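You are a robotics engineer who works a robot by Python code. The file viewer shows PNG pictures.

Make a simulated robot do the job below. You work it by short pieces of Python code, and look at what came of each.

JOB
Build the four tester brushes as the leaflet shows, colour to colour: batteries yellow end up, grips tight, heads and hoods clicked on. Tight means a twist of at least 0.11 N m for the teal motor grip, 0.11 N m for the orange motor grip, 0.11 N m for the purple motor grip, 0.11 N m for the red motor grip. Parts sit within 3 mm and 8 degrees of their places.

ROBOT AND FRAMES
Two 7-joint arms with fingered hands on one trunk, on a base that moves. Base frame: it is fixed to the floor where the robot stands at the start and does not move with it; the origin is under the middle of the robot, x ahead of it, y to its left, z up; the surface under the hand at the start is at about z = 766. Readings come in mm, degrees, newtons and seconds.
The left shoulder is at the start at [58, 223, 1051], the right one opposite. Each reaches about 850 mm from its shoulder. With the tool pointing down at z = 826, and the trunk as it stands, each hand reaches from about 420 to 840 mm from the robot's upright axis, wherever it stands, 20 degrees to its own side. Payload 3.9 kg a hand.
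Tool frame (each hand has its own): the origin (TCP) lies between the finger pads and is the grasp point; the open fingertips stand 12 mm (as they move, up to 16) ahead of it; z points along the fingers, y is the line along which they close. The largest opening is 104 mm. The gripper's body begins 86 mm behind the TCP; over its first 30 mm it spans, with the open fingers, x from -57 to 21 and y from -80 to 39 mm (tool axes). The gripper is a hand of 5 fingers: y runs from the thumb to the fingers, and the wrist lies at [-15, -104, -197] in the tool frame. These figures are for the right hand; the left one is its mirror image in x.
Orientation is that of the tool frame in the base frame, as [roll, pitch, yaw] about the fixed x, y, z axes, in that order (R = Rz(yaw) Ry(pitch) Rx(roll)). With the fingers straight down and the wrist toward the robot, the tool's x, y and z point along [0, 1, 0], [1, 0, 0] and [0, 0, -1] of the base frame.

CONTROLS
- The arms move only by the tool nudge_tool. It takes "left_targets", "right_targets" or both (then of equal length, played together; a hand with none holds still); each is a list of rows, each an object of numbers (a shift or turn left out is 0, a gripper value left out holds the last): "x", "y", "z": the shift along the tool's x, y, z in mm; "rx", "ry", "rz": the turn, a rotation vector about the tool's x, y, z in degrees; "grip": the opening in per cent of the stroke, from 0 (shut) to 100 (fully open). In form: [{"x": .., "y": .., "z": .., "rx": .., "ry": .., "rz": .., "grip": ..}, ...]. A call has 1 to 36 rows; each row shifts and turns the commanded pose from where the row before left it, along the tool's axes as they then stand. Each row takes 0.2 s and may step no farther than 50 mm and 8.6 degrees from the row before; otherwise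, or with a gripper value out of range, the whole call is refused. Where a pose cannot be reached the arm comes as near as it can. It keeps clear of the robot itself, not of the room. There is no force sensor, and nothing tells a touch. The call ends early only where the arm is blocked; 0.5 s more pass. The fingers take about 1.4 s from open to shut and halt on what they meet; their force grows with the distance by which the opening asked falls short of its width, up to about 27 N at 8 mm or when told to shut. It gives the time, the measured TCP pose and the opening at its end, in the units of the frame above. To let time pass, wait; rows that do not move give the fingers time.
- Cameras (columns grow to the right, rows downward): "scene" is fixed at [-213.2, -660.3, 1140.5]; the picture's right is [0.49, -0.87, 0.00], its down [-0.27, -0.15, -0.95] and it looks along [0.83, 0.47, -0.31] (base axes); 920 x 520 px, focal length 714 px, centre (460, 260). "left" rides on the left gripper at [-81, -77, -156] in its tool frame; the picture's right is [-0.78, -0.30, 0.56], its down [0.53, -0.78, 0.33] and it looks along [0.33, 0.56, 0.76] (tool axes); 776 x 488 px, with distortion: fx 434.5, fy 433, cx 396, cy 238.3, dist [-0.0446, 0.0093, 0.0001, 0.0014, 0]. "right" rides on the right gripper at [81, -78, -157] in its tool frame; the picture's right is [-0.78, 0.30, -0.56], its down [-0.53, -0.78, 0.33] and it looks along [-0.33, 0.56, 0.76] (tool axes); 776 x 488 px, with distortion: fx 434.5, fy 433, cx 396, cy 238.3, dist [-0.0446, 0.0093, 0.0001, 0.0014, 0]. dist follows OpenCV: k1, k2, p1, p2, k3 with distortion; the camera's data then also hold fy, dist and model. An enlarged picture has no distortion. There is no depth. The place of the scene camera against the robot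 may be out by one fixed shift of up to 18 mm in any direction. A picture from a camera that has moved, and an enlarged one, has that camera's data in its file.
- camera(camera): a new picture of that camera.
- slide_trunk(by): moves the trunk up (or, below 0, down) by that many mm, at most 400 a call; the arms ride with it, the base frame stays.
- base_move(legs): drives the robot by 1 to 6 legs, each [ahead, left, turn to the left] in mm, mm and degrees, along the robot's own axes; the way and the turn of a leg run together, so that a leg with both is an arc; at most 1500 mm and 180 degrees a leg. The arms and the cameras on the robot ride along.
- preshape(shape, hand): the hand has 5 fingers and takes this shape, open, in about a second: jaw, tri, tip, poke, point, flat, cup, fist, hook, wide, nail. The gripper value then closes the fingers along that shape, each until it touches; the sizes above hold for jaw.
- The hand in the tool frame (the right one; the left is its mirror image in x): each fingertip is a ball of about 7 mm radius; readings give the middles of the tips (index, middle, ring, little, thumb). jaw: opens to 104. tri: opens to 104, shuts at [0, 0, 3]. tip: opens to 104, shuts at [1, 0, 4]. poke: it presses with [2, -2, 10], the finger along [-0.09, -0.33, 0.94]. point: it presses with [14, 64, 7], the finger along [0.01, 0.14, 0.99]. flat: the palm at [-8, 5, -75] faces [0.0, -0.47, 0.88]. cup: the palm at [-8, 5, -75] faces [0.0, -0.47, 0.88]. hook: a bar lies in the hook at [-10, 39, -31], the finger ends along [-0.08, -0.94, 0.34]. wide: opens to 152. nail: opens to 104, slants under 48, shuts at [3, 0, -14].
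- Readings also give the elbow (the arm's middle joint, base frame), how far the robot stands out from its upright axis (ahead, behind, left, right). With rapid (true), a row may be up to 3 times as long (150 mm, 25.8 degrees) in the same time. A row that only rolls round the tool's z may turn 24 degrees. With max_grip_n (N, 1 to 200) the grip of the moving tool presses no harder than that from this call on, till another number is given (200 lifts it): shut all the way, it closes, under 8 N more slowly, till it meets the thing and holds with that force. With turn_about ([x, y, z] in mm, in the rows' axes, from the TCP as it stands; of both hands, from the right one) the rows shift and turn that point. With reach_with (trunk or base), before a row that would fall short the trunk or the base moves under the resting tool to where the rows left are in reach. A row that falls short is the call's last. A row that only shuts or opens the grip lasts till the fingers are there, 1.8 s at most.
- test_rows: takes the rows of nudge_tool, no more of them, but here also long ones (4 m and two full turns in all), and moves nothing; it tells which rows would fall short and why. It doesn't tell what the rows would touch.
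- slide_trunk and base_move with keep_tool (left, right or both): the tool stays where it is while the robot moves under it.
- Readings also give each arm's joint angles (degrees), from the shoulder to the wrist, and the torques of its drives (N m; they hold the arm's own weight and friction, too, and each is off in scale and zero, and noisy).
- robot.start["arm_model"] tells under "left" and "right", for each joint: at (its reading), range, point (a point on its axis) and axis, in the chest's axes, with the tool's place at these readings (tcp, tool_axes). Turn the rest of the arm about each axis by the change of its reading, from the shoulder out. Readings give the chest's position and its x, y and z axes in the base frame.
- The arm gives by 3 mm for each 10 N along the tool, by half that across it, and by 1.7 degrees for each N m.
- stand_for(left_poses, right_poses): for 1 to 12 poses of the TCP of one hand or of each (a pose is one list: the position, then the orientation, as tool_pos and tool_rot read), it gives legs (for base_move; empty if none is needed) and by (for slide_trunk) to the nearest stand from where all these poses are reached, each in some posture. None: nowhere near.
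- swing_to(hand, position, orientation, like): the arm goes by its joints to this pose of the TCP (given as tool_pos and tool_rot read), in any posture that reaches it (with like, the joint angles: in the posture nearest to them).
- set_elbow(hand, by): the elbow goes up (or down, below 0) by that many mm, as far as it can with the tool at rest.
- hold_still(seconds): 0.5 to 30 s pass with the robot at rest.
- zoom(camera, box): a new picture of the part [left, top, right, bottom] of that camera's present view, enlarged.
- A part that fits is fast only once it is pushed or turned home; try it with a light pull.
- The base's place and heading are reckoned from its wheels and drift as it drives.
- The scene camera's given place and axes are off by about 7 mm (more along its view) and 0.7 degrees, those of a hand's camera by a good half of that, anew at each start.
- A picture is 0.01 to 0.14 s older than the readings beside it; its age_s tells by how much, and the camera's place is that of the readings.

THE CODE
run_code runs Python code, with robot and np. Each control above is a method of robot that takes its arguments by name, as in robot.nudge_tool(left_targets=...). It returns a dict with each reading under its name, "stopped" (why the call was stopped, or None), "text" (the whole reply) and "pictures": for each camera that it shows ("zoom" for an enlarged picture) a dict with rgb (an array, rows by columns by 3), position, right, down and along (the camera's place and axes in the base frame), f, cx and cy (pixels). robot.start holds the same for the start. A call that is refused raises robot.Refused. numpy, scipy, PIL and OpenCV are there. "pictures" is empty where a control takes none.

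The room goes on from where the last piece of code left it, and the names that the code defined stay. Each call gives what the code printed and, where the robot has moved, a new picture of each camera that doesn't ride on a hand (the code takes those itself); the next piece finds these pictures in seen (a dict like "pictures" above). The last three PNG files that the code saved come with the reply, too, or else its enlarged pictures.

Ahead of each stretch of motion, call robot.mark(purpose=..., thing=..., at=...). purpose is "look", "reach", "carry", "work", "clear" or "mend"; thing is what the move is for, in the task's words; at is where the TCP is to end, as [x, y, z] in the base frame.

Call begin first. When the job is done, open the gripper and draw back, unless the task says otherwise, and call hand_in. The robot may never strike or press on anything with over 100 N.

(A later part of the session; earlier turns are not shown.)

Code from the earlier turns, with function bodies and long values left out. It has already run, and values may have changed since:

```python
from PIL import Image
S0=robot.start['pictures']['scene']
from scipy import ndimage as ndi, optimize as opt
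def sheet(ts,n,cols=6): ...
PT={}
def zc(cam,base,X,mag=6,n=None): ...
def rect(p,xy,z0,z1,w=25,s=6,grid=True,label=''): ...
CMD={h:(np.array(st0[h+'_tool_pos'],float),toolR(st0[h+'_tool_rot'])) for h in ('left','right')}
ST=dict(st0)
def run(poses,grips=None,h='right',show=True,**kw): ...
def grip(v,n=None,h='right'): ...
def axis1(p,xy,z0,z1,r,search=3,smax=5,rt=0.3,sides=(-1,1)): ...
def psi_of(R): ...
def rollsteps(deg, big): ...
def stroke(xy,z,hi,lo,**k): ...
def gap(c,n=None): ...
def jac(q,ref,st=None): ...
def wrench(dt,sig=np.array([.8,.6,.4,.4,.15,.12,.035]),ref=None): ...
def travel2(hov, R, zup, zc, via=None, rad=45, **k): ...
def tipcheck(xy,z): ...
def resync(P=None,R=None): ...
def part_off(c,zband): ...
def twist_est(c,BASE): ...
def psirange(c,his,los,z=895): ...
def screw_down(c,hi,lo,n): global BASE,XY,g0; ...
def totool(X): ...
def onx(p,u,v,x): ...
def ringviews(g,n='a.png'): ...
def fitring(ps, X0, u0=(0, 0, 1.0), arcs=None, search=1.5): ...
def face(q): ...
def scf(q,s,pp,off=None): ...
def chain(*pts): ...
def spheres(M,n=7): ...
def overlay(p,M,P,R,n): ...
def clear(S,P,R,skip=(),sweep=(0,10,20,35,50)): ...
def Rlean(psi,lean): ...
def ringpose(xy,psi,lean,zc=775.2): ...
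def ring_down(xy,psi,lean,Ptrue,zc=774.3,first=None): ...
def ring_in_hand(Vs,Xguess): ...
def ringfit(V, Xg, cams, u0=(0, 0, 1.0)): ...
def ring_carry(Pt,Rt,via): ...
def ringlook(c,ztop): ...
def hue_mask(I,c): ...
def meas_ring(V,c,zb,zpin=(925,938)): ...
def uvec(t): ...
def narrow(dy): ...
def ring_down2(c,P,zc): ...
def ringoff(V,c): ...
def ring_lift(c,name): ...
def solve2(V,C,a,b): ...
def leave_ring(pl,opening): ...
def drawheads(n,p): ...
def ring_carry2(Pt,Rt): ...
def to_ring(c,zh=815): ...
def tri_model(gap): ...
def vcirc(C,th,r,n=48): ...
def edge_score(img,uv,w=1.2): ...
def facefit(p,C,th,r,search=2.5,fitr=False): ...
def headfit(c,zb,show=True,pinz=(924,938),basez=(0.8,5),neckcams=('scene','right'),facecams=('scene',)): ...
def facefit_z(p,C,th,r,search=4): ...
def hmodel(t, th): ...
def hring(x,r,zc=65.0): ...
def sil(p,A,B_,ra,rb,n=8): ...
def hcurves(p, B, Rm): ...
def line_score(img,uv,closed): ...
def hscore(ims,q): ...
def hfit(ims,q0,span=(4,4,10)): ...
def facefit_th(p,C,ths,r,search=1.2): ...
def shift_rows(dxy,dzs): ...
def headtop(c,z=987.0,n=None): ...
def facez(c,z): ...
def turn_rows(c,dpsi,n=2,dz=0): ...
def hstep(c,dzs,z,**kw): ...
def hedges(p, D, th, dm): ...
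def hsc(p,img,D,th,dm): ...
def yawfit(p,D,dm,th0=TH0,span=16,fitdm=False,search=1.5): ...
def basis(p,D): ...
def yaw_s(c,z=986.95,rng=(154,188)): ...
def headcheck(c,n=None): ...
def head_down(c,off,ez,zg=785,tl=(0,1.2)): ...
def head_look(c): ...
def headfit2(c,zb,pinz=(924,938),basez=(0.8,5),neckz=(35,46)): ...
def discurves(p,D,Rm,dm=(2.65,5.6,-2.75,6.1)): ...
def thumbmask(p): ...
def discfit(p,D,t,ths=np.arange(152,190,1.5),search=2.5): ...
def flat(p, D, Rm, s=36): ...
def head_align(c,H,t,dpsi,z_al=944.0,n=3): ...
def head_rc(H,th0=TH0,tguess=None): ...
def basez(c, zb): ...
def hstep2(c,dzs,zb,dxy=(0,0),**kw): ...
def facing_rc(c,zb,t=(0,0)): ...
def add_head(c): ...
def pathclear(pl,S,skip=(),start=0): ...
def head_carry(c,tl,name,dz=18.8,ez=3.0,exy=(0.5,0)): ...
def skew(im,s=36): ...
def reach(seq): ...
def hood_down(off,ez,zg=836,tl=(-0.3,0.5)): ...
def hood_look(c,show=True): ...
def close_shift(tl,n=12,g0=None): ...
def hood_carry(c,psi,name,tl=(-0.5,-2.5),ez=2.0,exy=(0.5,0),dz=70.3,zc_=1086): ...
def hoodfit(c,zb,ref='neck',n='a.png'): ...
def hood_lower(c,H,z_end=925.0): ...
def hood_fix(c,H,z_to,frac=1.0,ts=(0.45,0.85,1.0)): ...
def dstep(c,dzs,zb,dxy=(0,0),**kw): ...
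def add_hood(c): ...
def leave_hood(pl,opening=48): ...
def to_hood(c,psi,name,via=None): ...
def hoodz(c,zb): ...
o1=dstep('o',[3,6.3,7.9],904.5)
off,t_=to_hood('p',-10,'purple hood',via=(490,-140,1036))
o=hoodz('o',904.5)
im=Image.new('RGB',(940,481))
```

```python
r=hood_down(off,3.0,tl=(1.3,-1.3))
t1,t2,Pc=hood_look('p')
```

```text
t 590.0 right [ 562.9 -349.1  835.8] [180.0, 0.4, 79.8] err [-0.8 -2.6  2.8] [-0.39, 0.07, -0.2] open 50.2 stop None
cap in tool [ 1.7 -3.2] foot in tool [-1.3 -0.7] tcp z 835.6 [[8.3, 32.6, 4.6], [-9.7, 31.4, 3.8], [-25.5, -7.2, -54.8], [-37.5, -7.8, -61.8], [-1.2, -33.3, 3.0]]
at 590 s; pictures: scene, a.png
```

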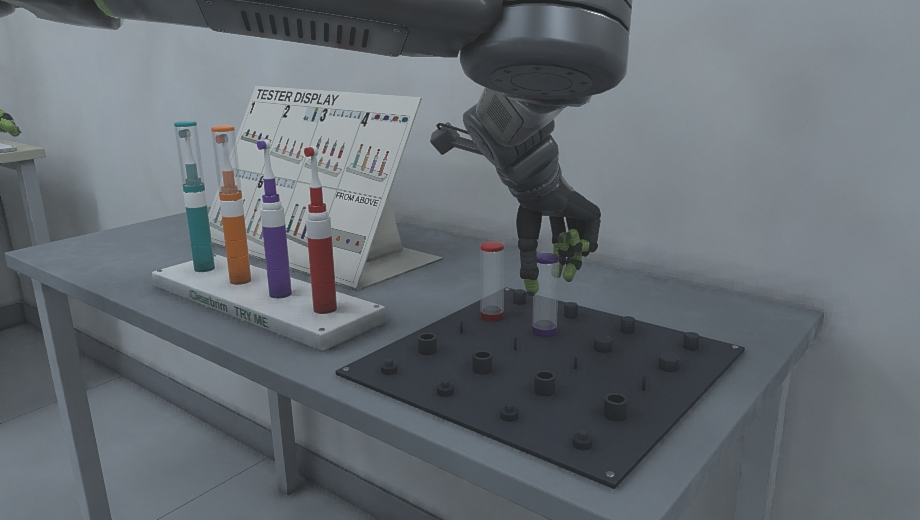

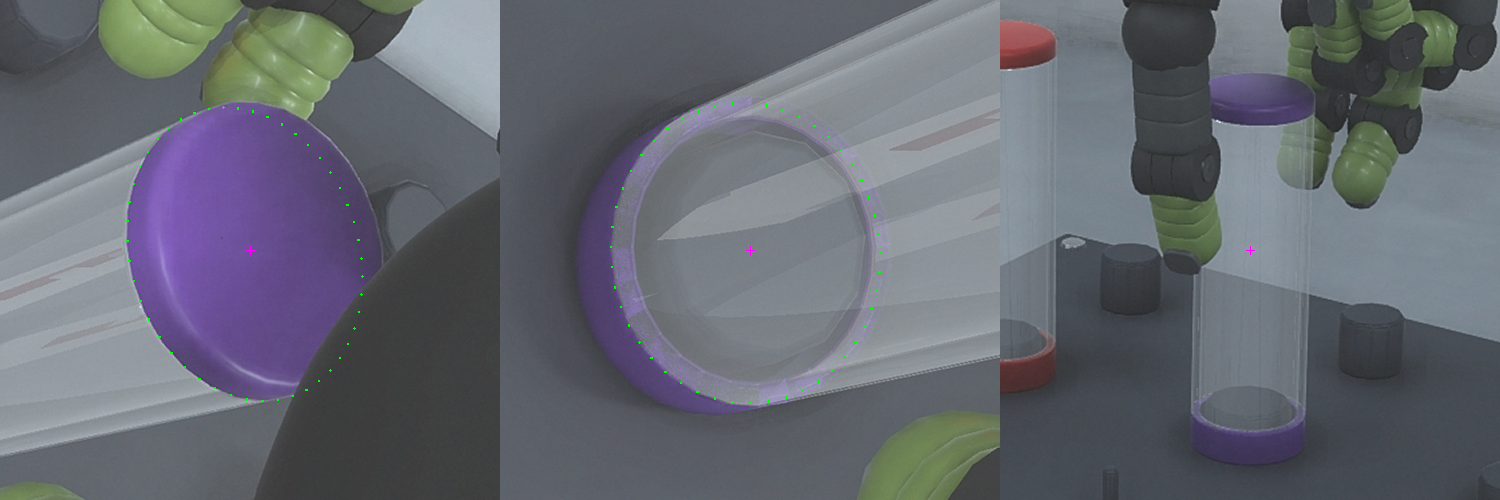

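```python
r=close_shift((1.3,-0.6),14,43)
t1,t2,Pc=hood_look('p')
assert 18<ST['right_opening']<28 and abs(t1[0])<2.5
r=hood_carry('p',-5,'purple hood',tl=(0.3,-2.2),ez=1.6,exy=(0.8,-1.3))
H=hoodfit('p',1000,n='b.png')
```

```text
t 591.9 right [ 562.  -347.6  836.5] [180.0, 0.4, 79.8] err [-1.4 -2.5  3.5] [-0.39, 0.07, -0.2] open 24.2 stop None
cap in tool [-0.5 -0.3] foot in tool [-2.3  0.7] tcp z 835.4 [[7.8, 18.4, 3.5], [-9.4, 18.0, 4.0], [-25.2, -7.0, -57.2], [-35.7, -8.3, -63.7], [1.0, -21.5, 3.1]]
17 (4.2, 'brush_p', [473.0, 4.0, 1069.0])
t 595.8 right [ 474.3    3.7 1069.9] [179.9, 0.1, 84.8] err [ 1.4 -0.3  1.2] [-0.11, -0.09, -0.2] open 21.8 stop None
scene ref [-0.13, 0.0, 3.5] band [-3.58, 0.0, 14.95] zb 998.7 tube [0.8, 1.5, 15.0] tilt from band 1.53
left ref [-0.68, 0.0, 3.3] band [-0.55, 0.0, 15.05] zb 1003.3 tube [-0.25, -0.4, 15.05] tilt from band -0.48
mouth offset [-2.01, 3.0] tilt [1.09, -1.03] zb 998.7
at 596 s; pictures: scene, a.png, b.png
```

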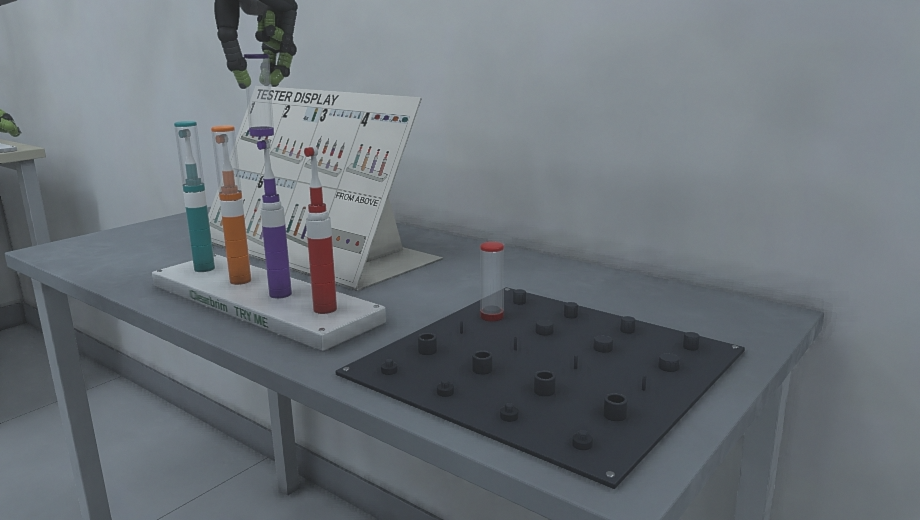

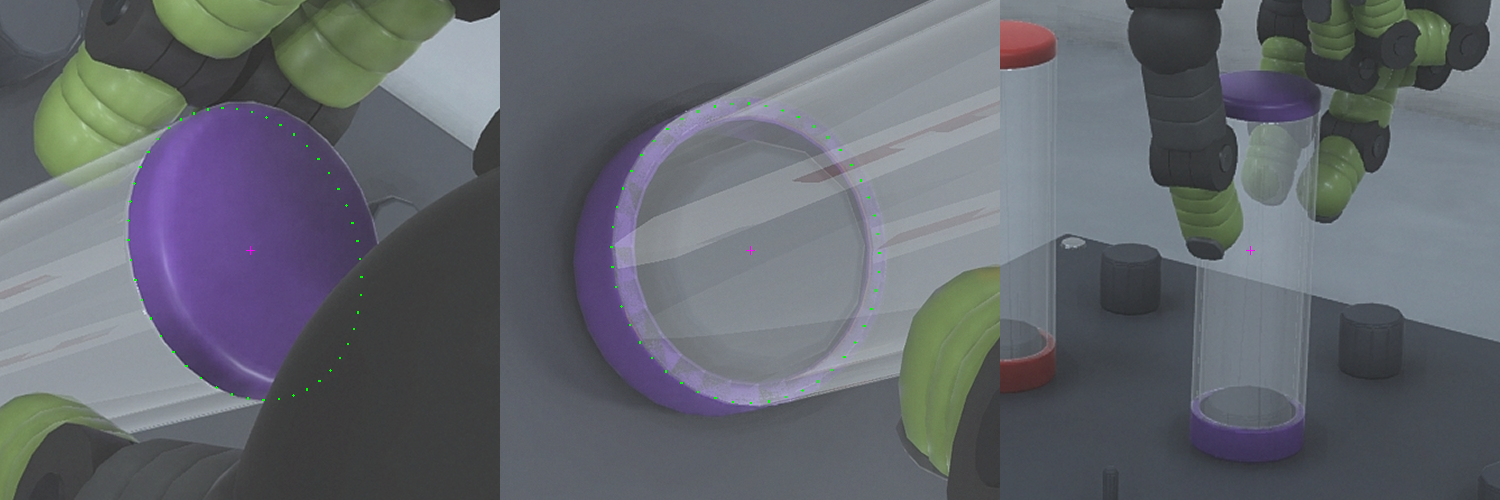

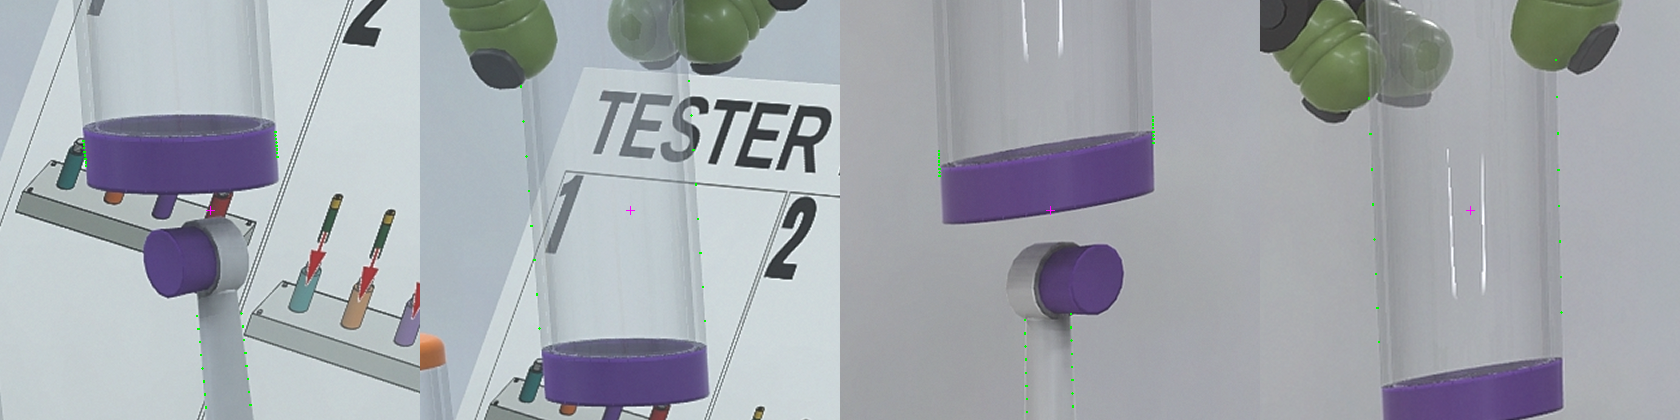

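```python
H2=dict(H); H2['t']=np.array([0.8,0.0]); H2['d']=np.array([H['d'][0],0.9])
r=hood_lower('p',H2,z_end=924.5)
H=hoodfit('p',924.5,ref='body')
```

```text
t 598.4 right [473.8   3.4 996.7] [179.6, 0.0, 84.9] err [0.2 0.3 2.2] [-0.03, 0.4, -0.1] open 21.9 stop None
scene ref [0.02, 0.0, 14.9] band [-2.65, 0.0, 14.9] zb 927.2 tube [0.75, 1.45, 15.0] tilt from band 1.43
left ref [-1.02, 0.0, 14.9] band [-1.35, 0.0, 14.85] zb 922.7 tube [-0.13, 0.0, 15.0] tilt from band -0.24
mouth offset [-1.24, 2.67] tilt [0.77, -1.27] zb 927.2
at 598 s; pictures: scene, a.png
```

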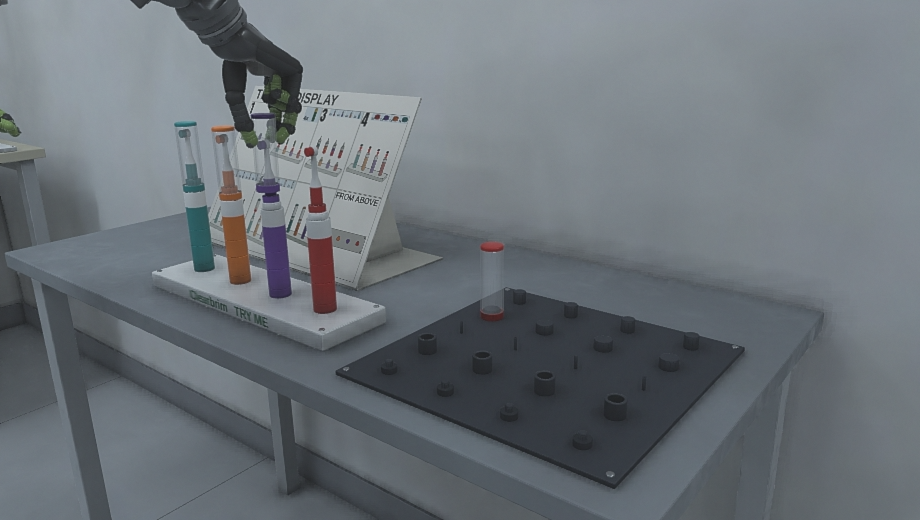

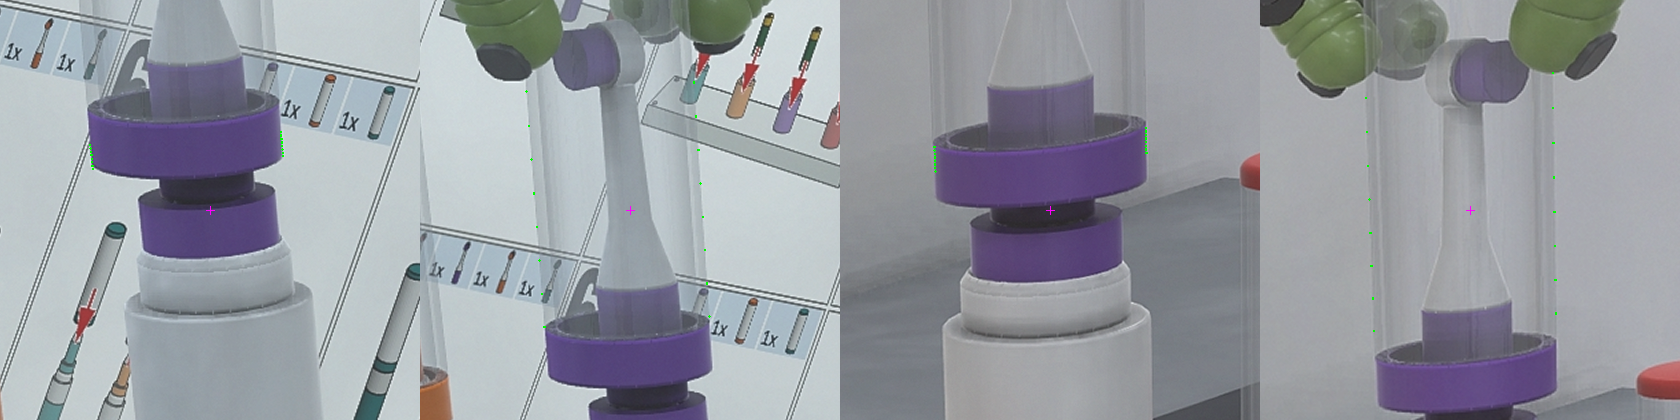

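```python
H2=dict(H); H2['d']=H['d']*0.8
r=run(hood_fix('p',H2,922.8,0.5))
H=hoodfit('p',923,ref='body')
```

```text
t 599.5 right [475.5   1.2 992.6] [178.9, 0.5, 84.8] err [ 1.3 -0.5  2.5] [0.04, 0.13, -0.2] open 21.9 stop None
scene ref [0.02, 0.0, 14.9] band [0.4, 0.0, 14.9] zb 922.2 tube [0.32, 0.7, 15.0] tilt from band 0.62
left ref [-1.1, 0.0, 14.9] band [-1.05, 0.0, 14.8] zb 919.5 tube [0.02, 0.2, 14.95] tilt from band 0.05
mouth offset [0.15, -0.31] tilt [0.23, -0.76] zb 922.2
at 600 s; pictures: scene, a.png
```

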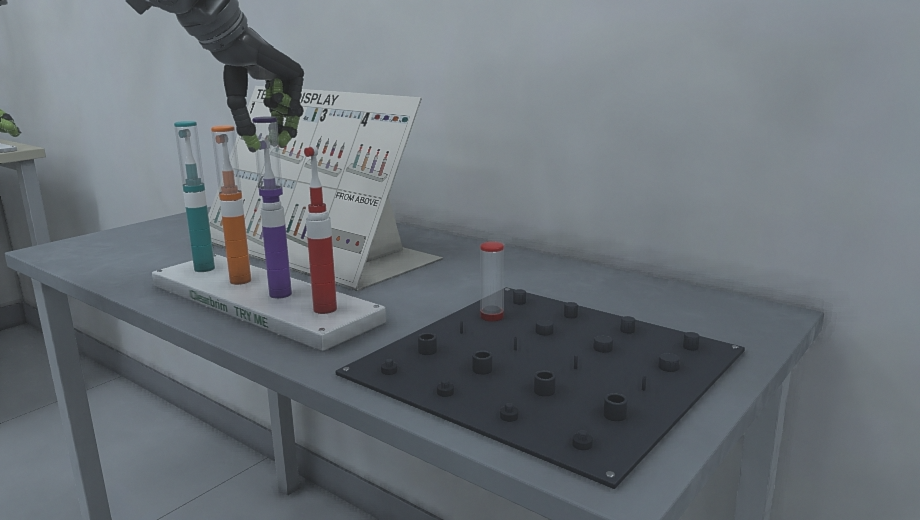

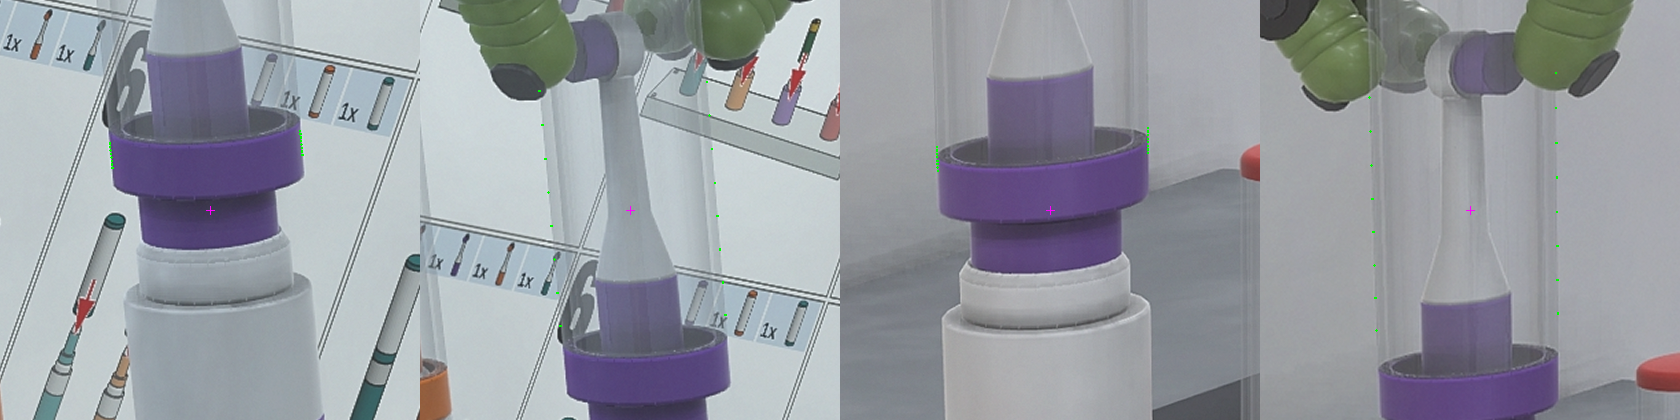

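```python
T0=np.array(ST['right_joint torques']); print(CMD['right'][0])
robot.mark(purpose='work',thing='purple hood',at=[475,2,975])
o=dstep('p',[-1,-3,-5.5,-8.5,-11,-13],909.5,dxy=(0,0.3))
H=hoodfit('p',909.5,ref='body')
```

```text
[474.2   1.7 990.1]
cmd 977.1 err [0.9, -0.1, 1.1] zb,lat (908.91, 0.62) w [-0.15, 0.02, 0.44, -0.01, -0.02, -0.04] [[9.1, 17.1, 4.4], [-10.5, 15.8, 2.4]] [1.1, -19.6, 3.3]
scene ref [0.02, 0.0, 14.9] band [0.55, 0.0, 14.95] zb 908.7 tube [-0.0, 0.0, 15.0] tilt from band -0.0
left ref [-1.08, 0.0, 14.95] band [-0.92, 0.0, 14.8] zb 906.0 tube [0.12, 0.55, 14.95] tilt from band 0.24
mouth offset [0.2, -0.54] tilt [-0.4, -0.39] zb 908.7
at 601 s; pictures: scene, a.png
```

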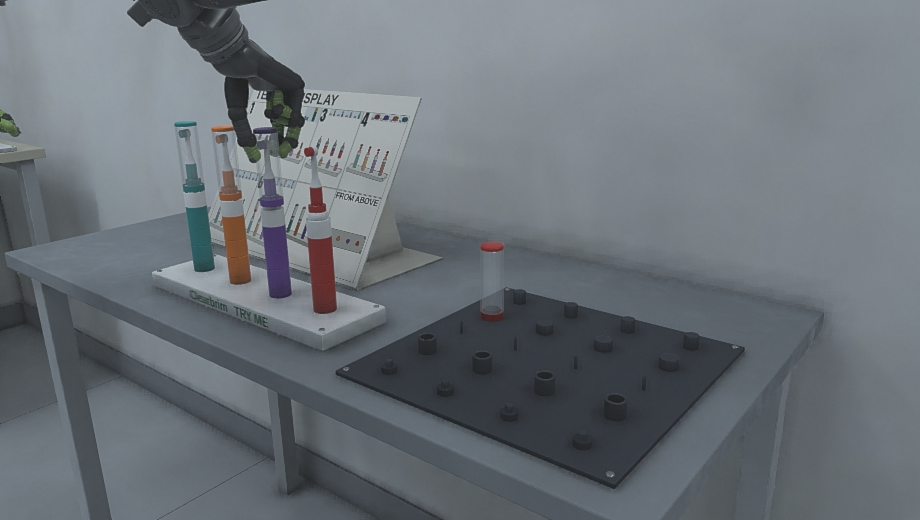

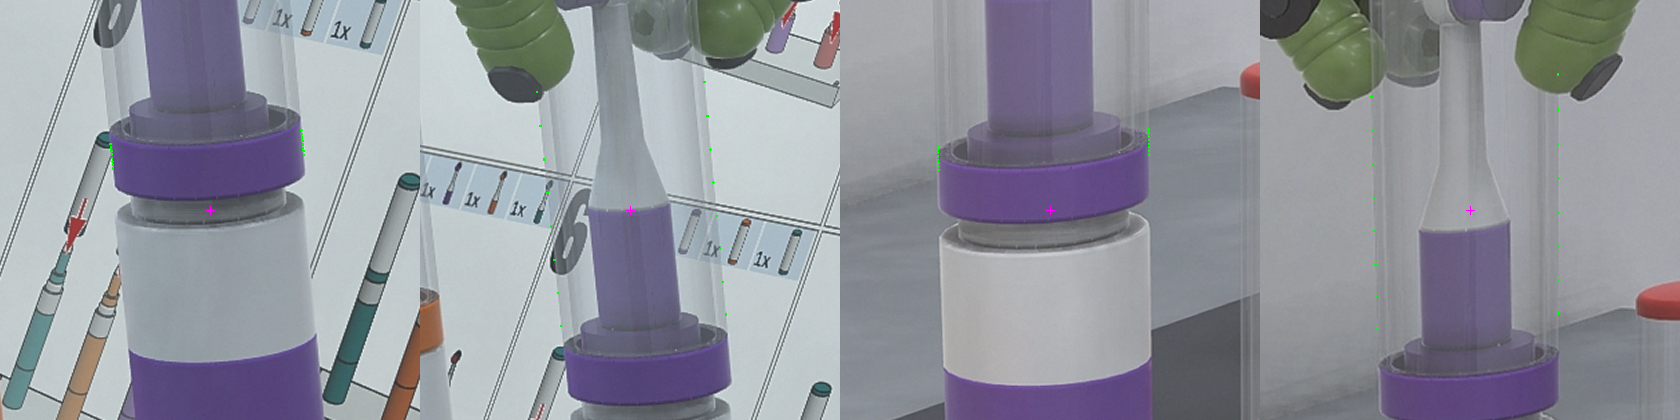

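```python
o1=dstep('p',[-1.5,-4,-7,-9.3,-10.6],904.5,dxy=(0.2,0.7))
assert o1[0]<905.0
o2=dstep('p',[3,6.3,7.9],904.5); sheet([o1[2],o2[2]],'a.png')
```

```text
cmd 966.5 err [0.0, -0.9, 7.1] zb,lat (904.58, -0.02) w [-0.02, 0.01, -8.75, -0.02, -0.0, 0.03] [[9.1, 17.1, 4.4], [-10.5, 15.8, 2.4]] [-0.3, -20.7, 3.3]
cmd 974.4 err [1.7, -0.0, 1.2] zb,lat (904.58, -0.02) w [-0.29, -0.57, 2.9, -0.03, 0.03, 0.05] [[8.1, 16.8, 4.2], [-8.7, 16.1, 3.0]] [-0.3, -20.7, 3.3]
at 604 s; pictures: scene, a.png
```

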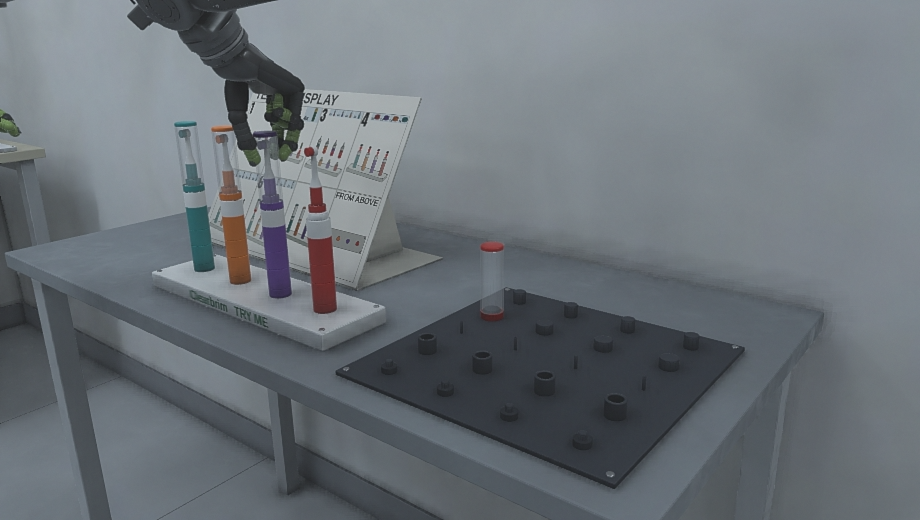

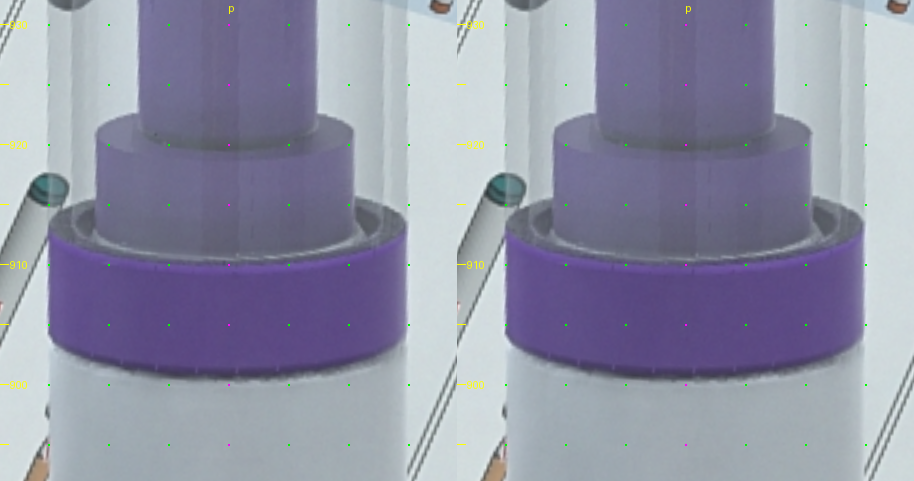

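```python
add_hood('p')
off,t_=to_hood('r',-10,'red hood',via=(500,-150,1036))
o=hoodz('p',904.5); print(o[:2])
im=Image.new('RGB',(940,481)); im.paste(t_,(0,0)); im.paste(o[2],(482,0)); im.save('a.png')
```

```text
12 (6.6, 'brush_p', [474.0, 3.0, 1001.0]) (14.0, 'hood_r', [574.0, -266.0, 884.0])
t 608.6 right [ 574.6 -265.9  887.3] [180.0, 0.2, 79.9] err [ 0.1 -0.   3.3] [-0.2, 0.03, -0.1] open 49.0 stop None
offset [-1.2  0.1] tcp [ 573.9 -267.1  886.8]
(904.58, -0.05)
at 609 s; pictures: scene, a.png
```

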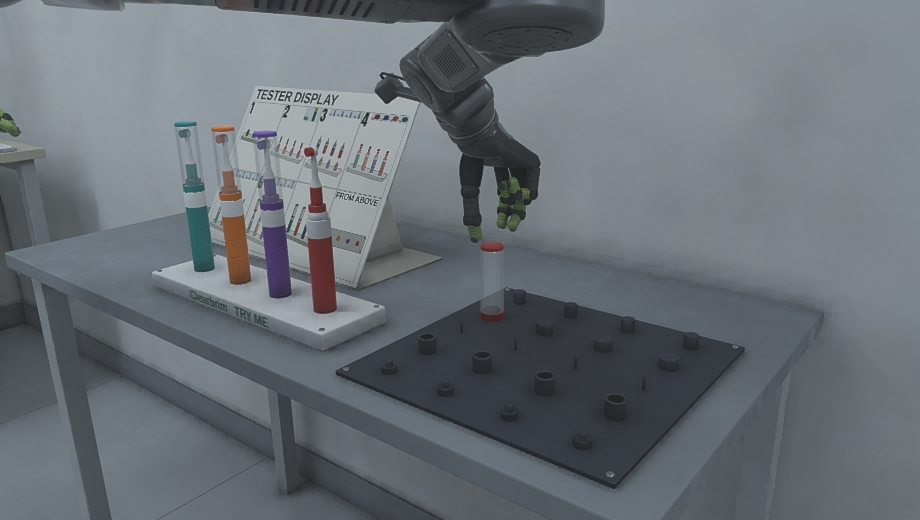

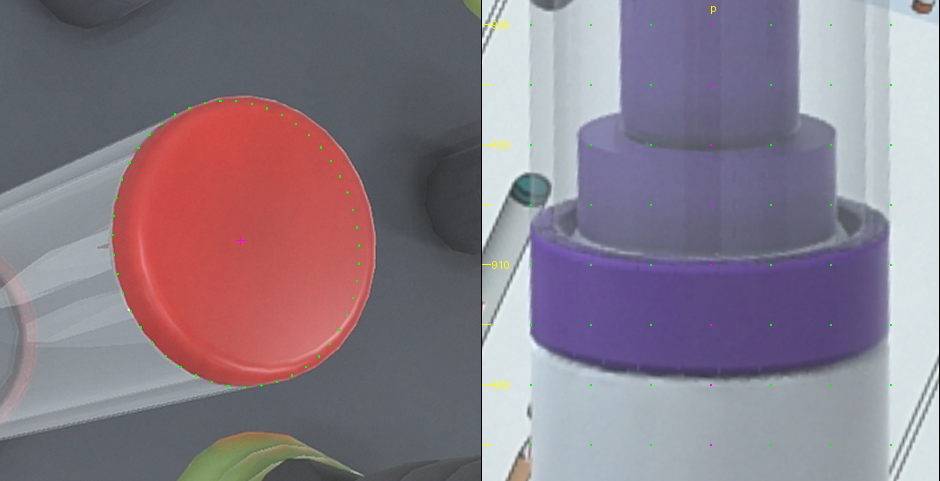

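```python
r=hood_down(off,3.0,tl=(0.0,-1.6))
t1,t2,Pc=hood_look('r')
```

```text
t 609.9 right [ 573.  -267.7  836. ] [180.0, 0.2, 79.8] err [-1.9 -1.6  3. ] [-0.2, 0.04, -0.2] open 49.0 stop None
cap in tool [-0.1 -0.4] foot in tool [-0.5 -0.4] tcp z 836.0 [[8.3, 31.8, 4.1], [-8.2, 32.0, 4.7], [-24.8, -7.6, -55.8], [-36.8, -8.2, -62.1], [-0.7, -33.1, 3.4]]
at 610 s; pictures: scene, a.png
```

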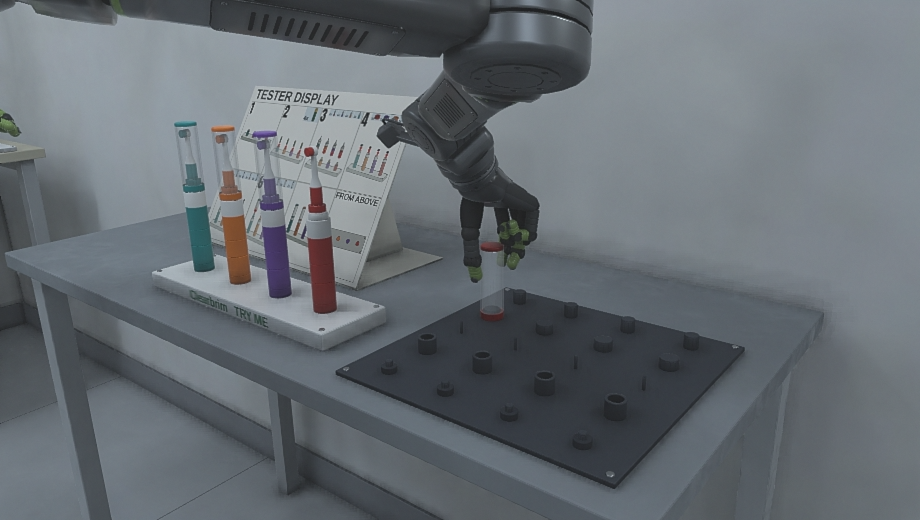

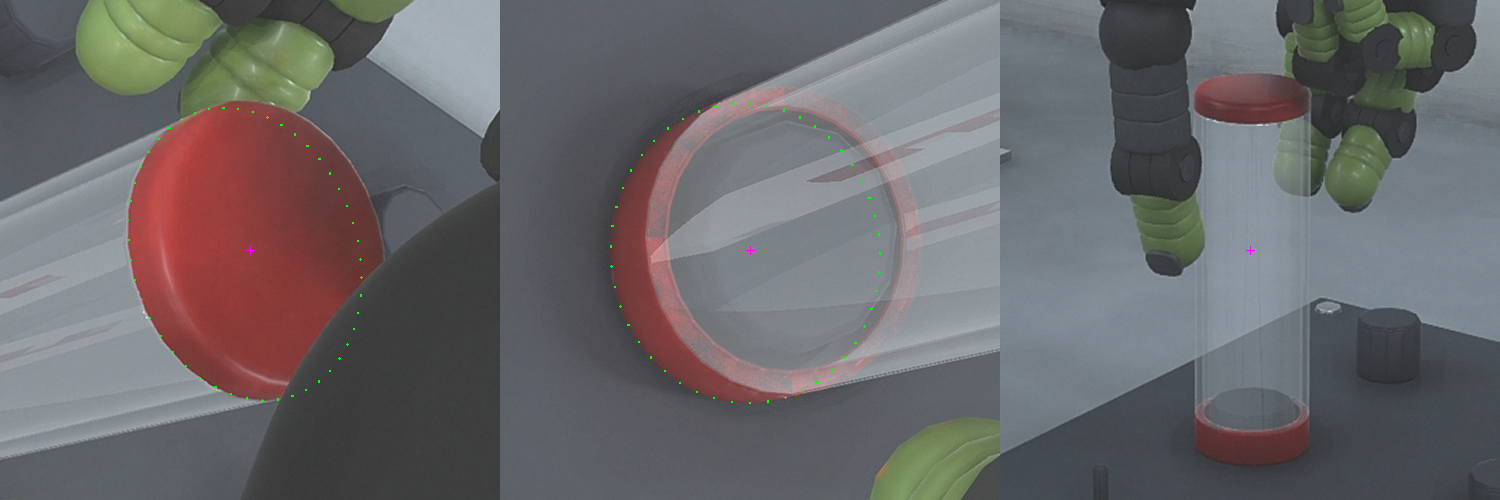

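```python
r=grip(0,14)
t1,t2,Pc=hood_look('r')
assert 18<ST['right_opening']<28 and abs(t1[0])<2.5
r=hood_carry('r',-10,'red hood',tl=(0.8,-2.2),ez=1.6,exy=(0.3,0.3))
H=hoodfit('r',999.5,n='b.png')
```

```text
t 611.9 right [ 573.4 -267.5  835.8] [180.0, 0.2, 79.9] err [-1.5 -1.4  2.8] [-0.2, 0.03, -0.1] open 21.5 stop None
[[9.2, 17.6, 4.4], [-8.9, 18.5, 4.4], [-24.7, -6.5, -62.7], [-36.0, -8.3, -66.9], [0.7, -19.9, 3.2]]
cap in tool [-1.5  1.1] foot in tool [-1.5 -0.8] tcp z 835.8 [[9.2, 17.6, 4.4], [-8.9, 18.5, 4.4], [-24.7, -6.5, -62.7], [-36.0, -8.3, -66.9], [0.7, -19.9, 3.2]]
13 (4.2, 'brush_r', [459.0, -87.0, 1069.0])
t 615.7 right [ 460.   -88.4 1071.5] [180.0, 0.2, 79.9] err [ 1.3 -1.5  2.8] [-0.2, 0.03, -0.1] open 21.4 stop None
scene ref [0.05, 0.0, 3.55] band [1.18, 0.0, 14.95] zb 1001.6 tube [0.3, 0.6, 15.0] tilt from band 0.57
left ref [-0.8, 0.0, 3.3] band [0.7, 0.0, 14.8] zb 997.8 tube [-0.5, -0.95, 14.9] tilt from band -0.95
mouth offset [-0.73, -2.06] tilt [1.02, 0.08] zb 1001.6
at 616 s; pictures: scene, a.png, b.png
```

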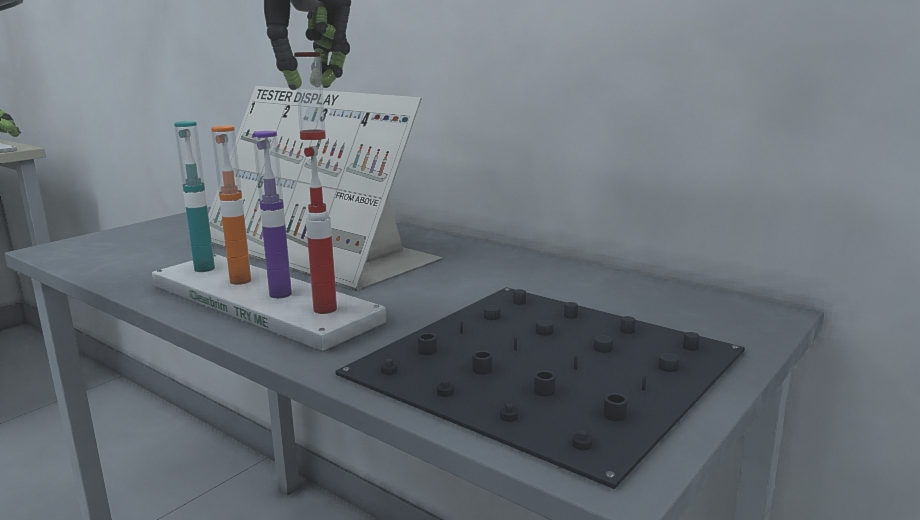

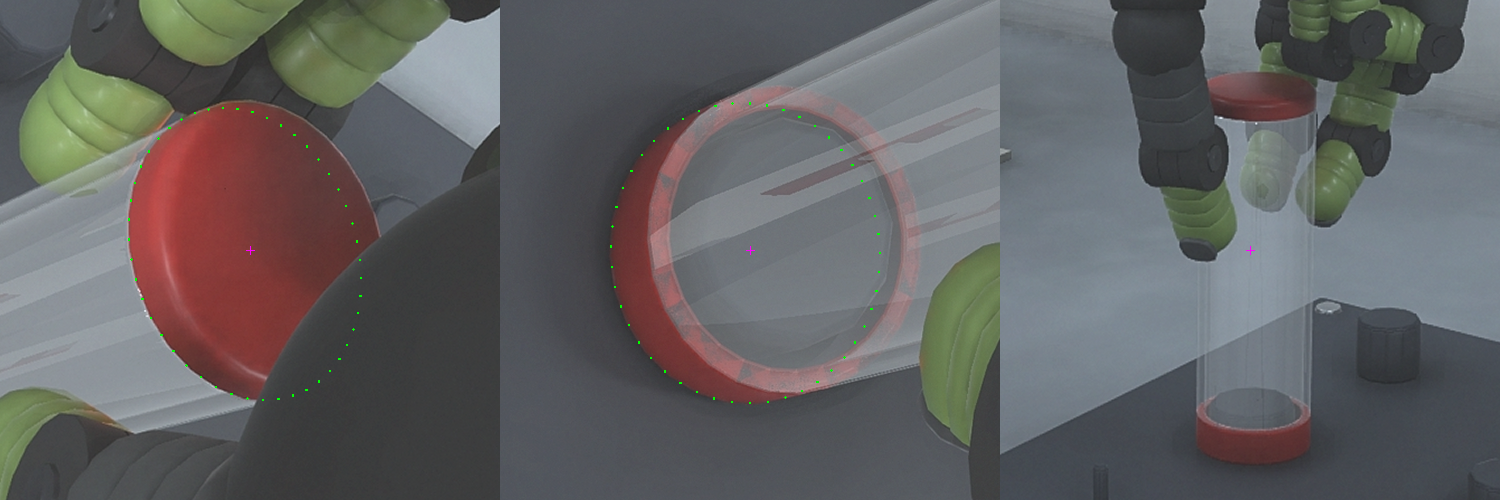

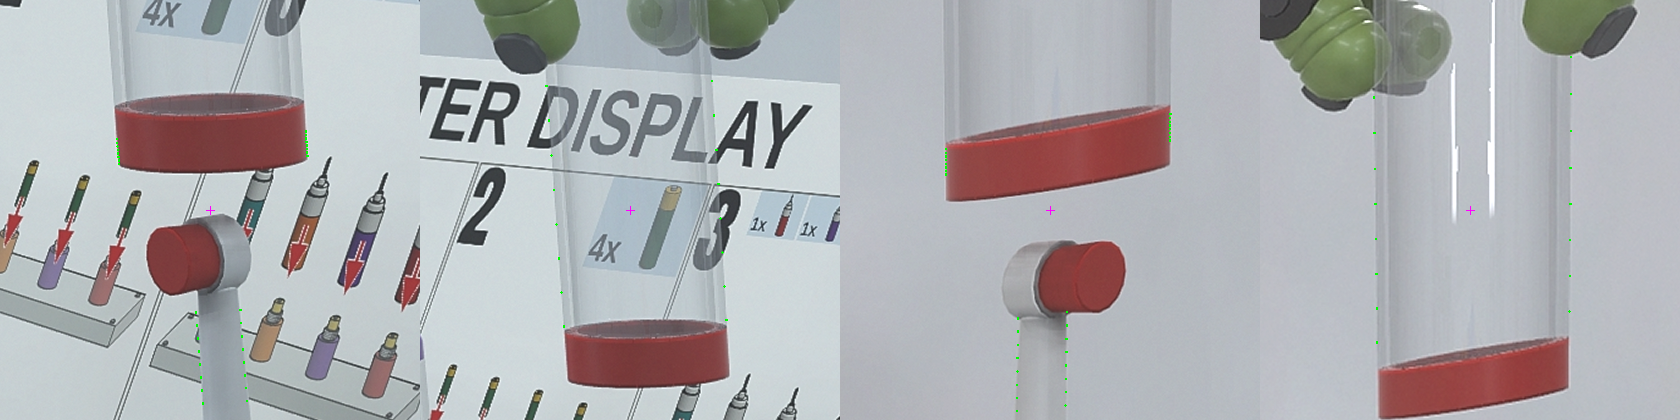

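```python
H2=dict(H); H2['t']=H['t']*0.6; H2['d']=np.array([H['d'][0],-1.5])
r=hood_lower('r',H2,z_end=924.0)
H=hoodfit('r',924.5,ref='body')
```

```text
t 618.4 right [458.6 -87.2 992. ] [179.6, -0.2, 79.8] err [ 0.2 -1.8  0.9] [0.08, 0.18, -0.2] open 21.4 stop None
scene ref [0.02, 0.0, 14.9] band [-0.08, 0.0, 14.95] zb 923.7 tube [0.3, 0.55, 15.0] tilt from band 0.57
left ref [-1.12, 0.0, 15.0] band [0.27, 0.0, 14.85] zb 921.0 tube [-0.2, -0.45, 14.9] tilt from band -0.38
mouth offset [-1.18, -0.84] tilt [0.6, -0.21] zb 923.7
at 618 s; pictures: scene, a.png
```

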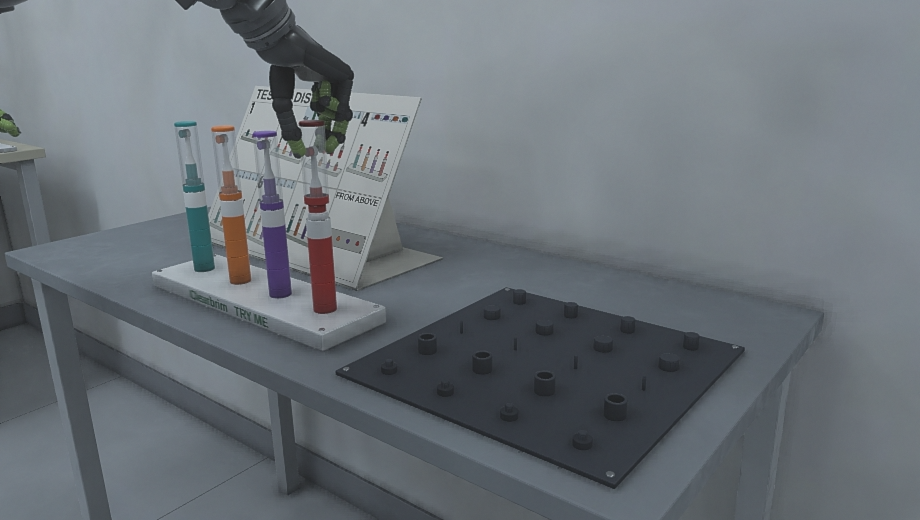

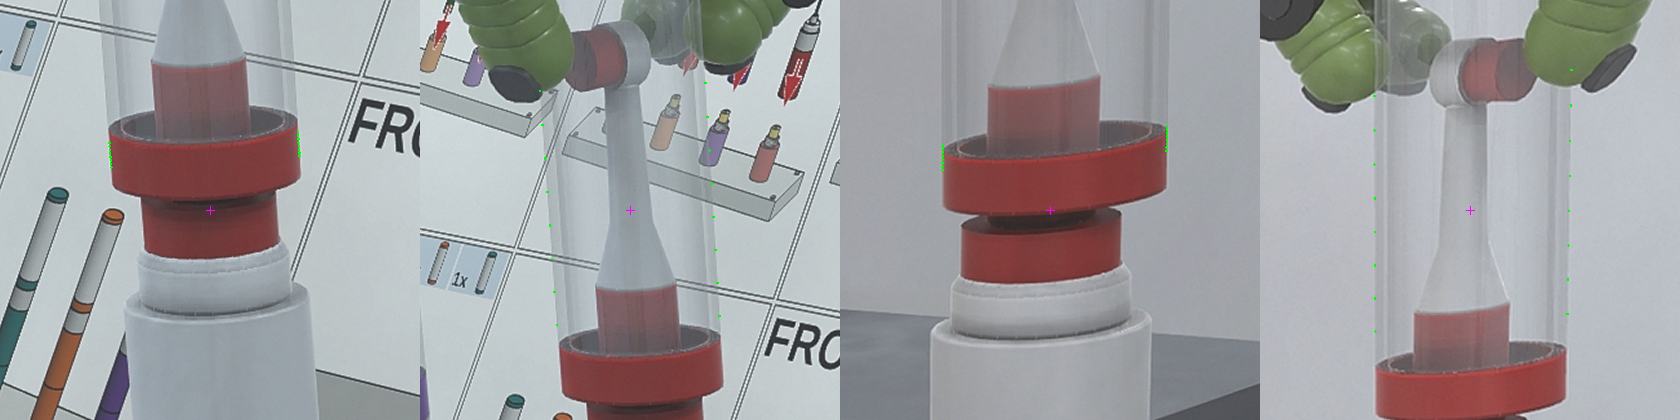

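```python
T0=np.array(ST['right_joint torques']); print(CMD['right'][0])
robot.mark(purpose='work',thing='red hood',at=[460,-86,975])
o=dstep('r',[-0.4,-1.2,-2.8,-5.5,-8.5,-11.5,-13.8],909.8,dxy=(1.0,0.7))
H=hoodfit('r',909.8,ref='body')
```

```text
[458.4 -85.4 991.1]
cmd 977.3 err [0.4, -1.7, 0.8] zb,lat (910.08, 0.1) w [0.22, -0.05, -0.31, 0.05, -0.0, 0.03] [[8.9, 17.0, 4.0], [-8.2, 17.3, 4.1]] [0.7, -19.9, 3.2]
scene ref [0.02, 0.0, 14.9] band [0.02, 0.0, 14.9] zb 909.8 tube [0.3, 0.55, 15.0] tilt from band 0.57
left ref [-1.12, 0.0, 15.0] band [-1.6, 0.0, 14.85] zb 906.3 tube [-0.25, -0.4, 14.9] tilt from band -0.48
mouth offset [0.33, 0.34] tilt [0.56, -0.24] zb 909.8
at 620 s; pictures: scene, a.png
```

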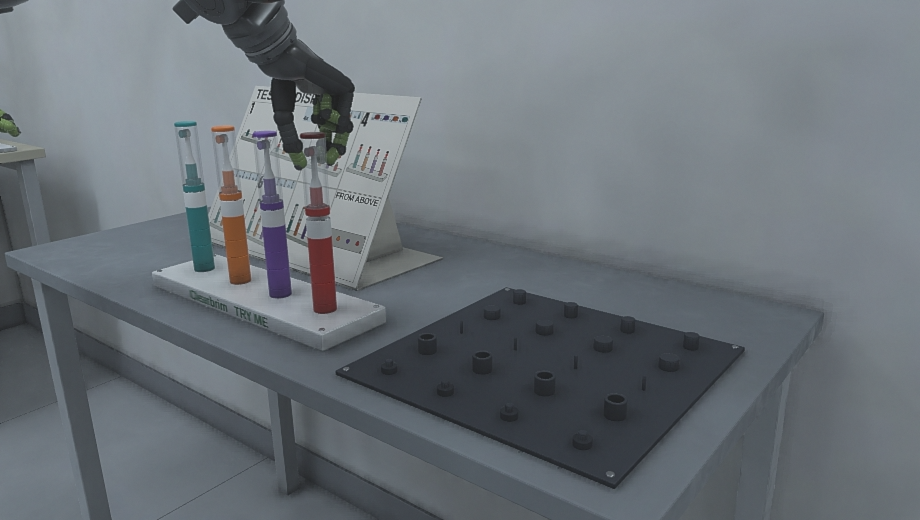

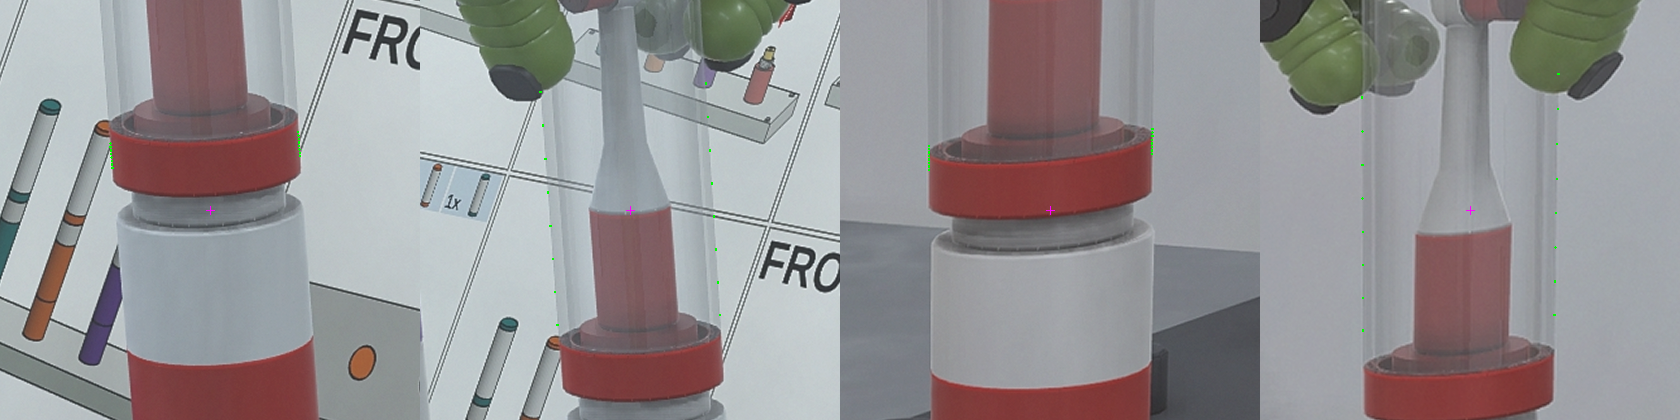

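```python
o1=dstep('r',[-1.5,-4.2,-7.5,-10.2,-11.7],904.5,dxy=(-0.6,0.0))
assert o1[0]<905.0
o2=dstep('r',[3,6.3,8.0],904.5); sheet([o1[2],o2[2]],'a.png')
```

```text
cmd 965.6 err [0.3, -1.4, 6.6] zb,lat (904.58, 0.02) w [1.49, 0.06, -9.29, -0.01, -0.01, 0.05] [[8.9, 17.0, 4.0], [-8.3, 18.4, 2.7]] [0.3, -20.9, 3.0]
cmd 973.6 err [-0.0, -0.7, 0.7] zb,lat (904.58, -0.05) w [-0.12, -0.57, 2.38, -0.0, 0.04, 0.06] [[8.9, 17.0, 4.0], [-8.3, 18.4, 2.7]] [0.3, -20.9, 3.0]
at 622 s; pictures: scene, a.png
```

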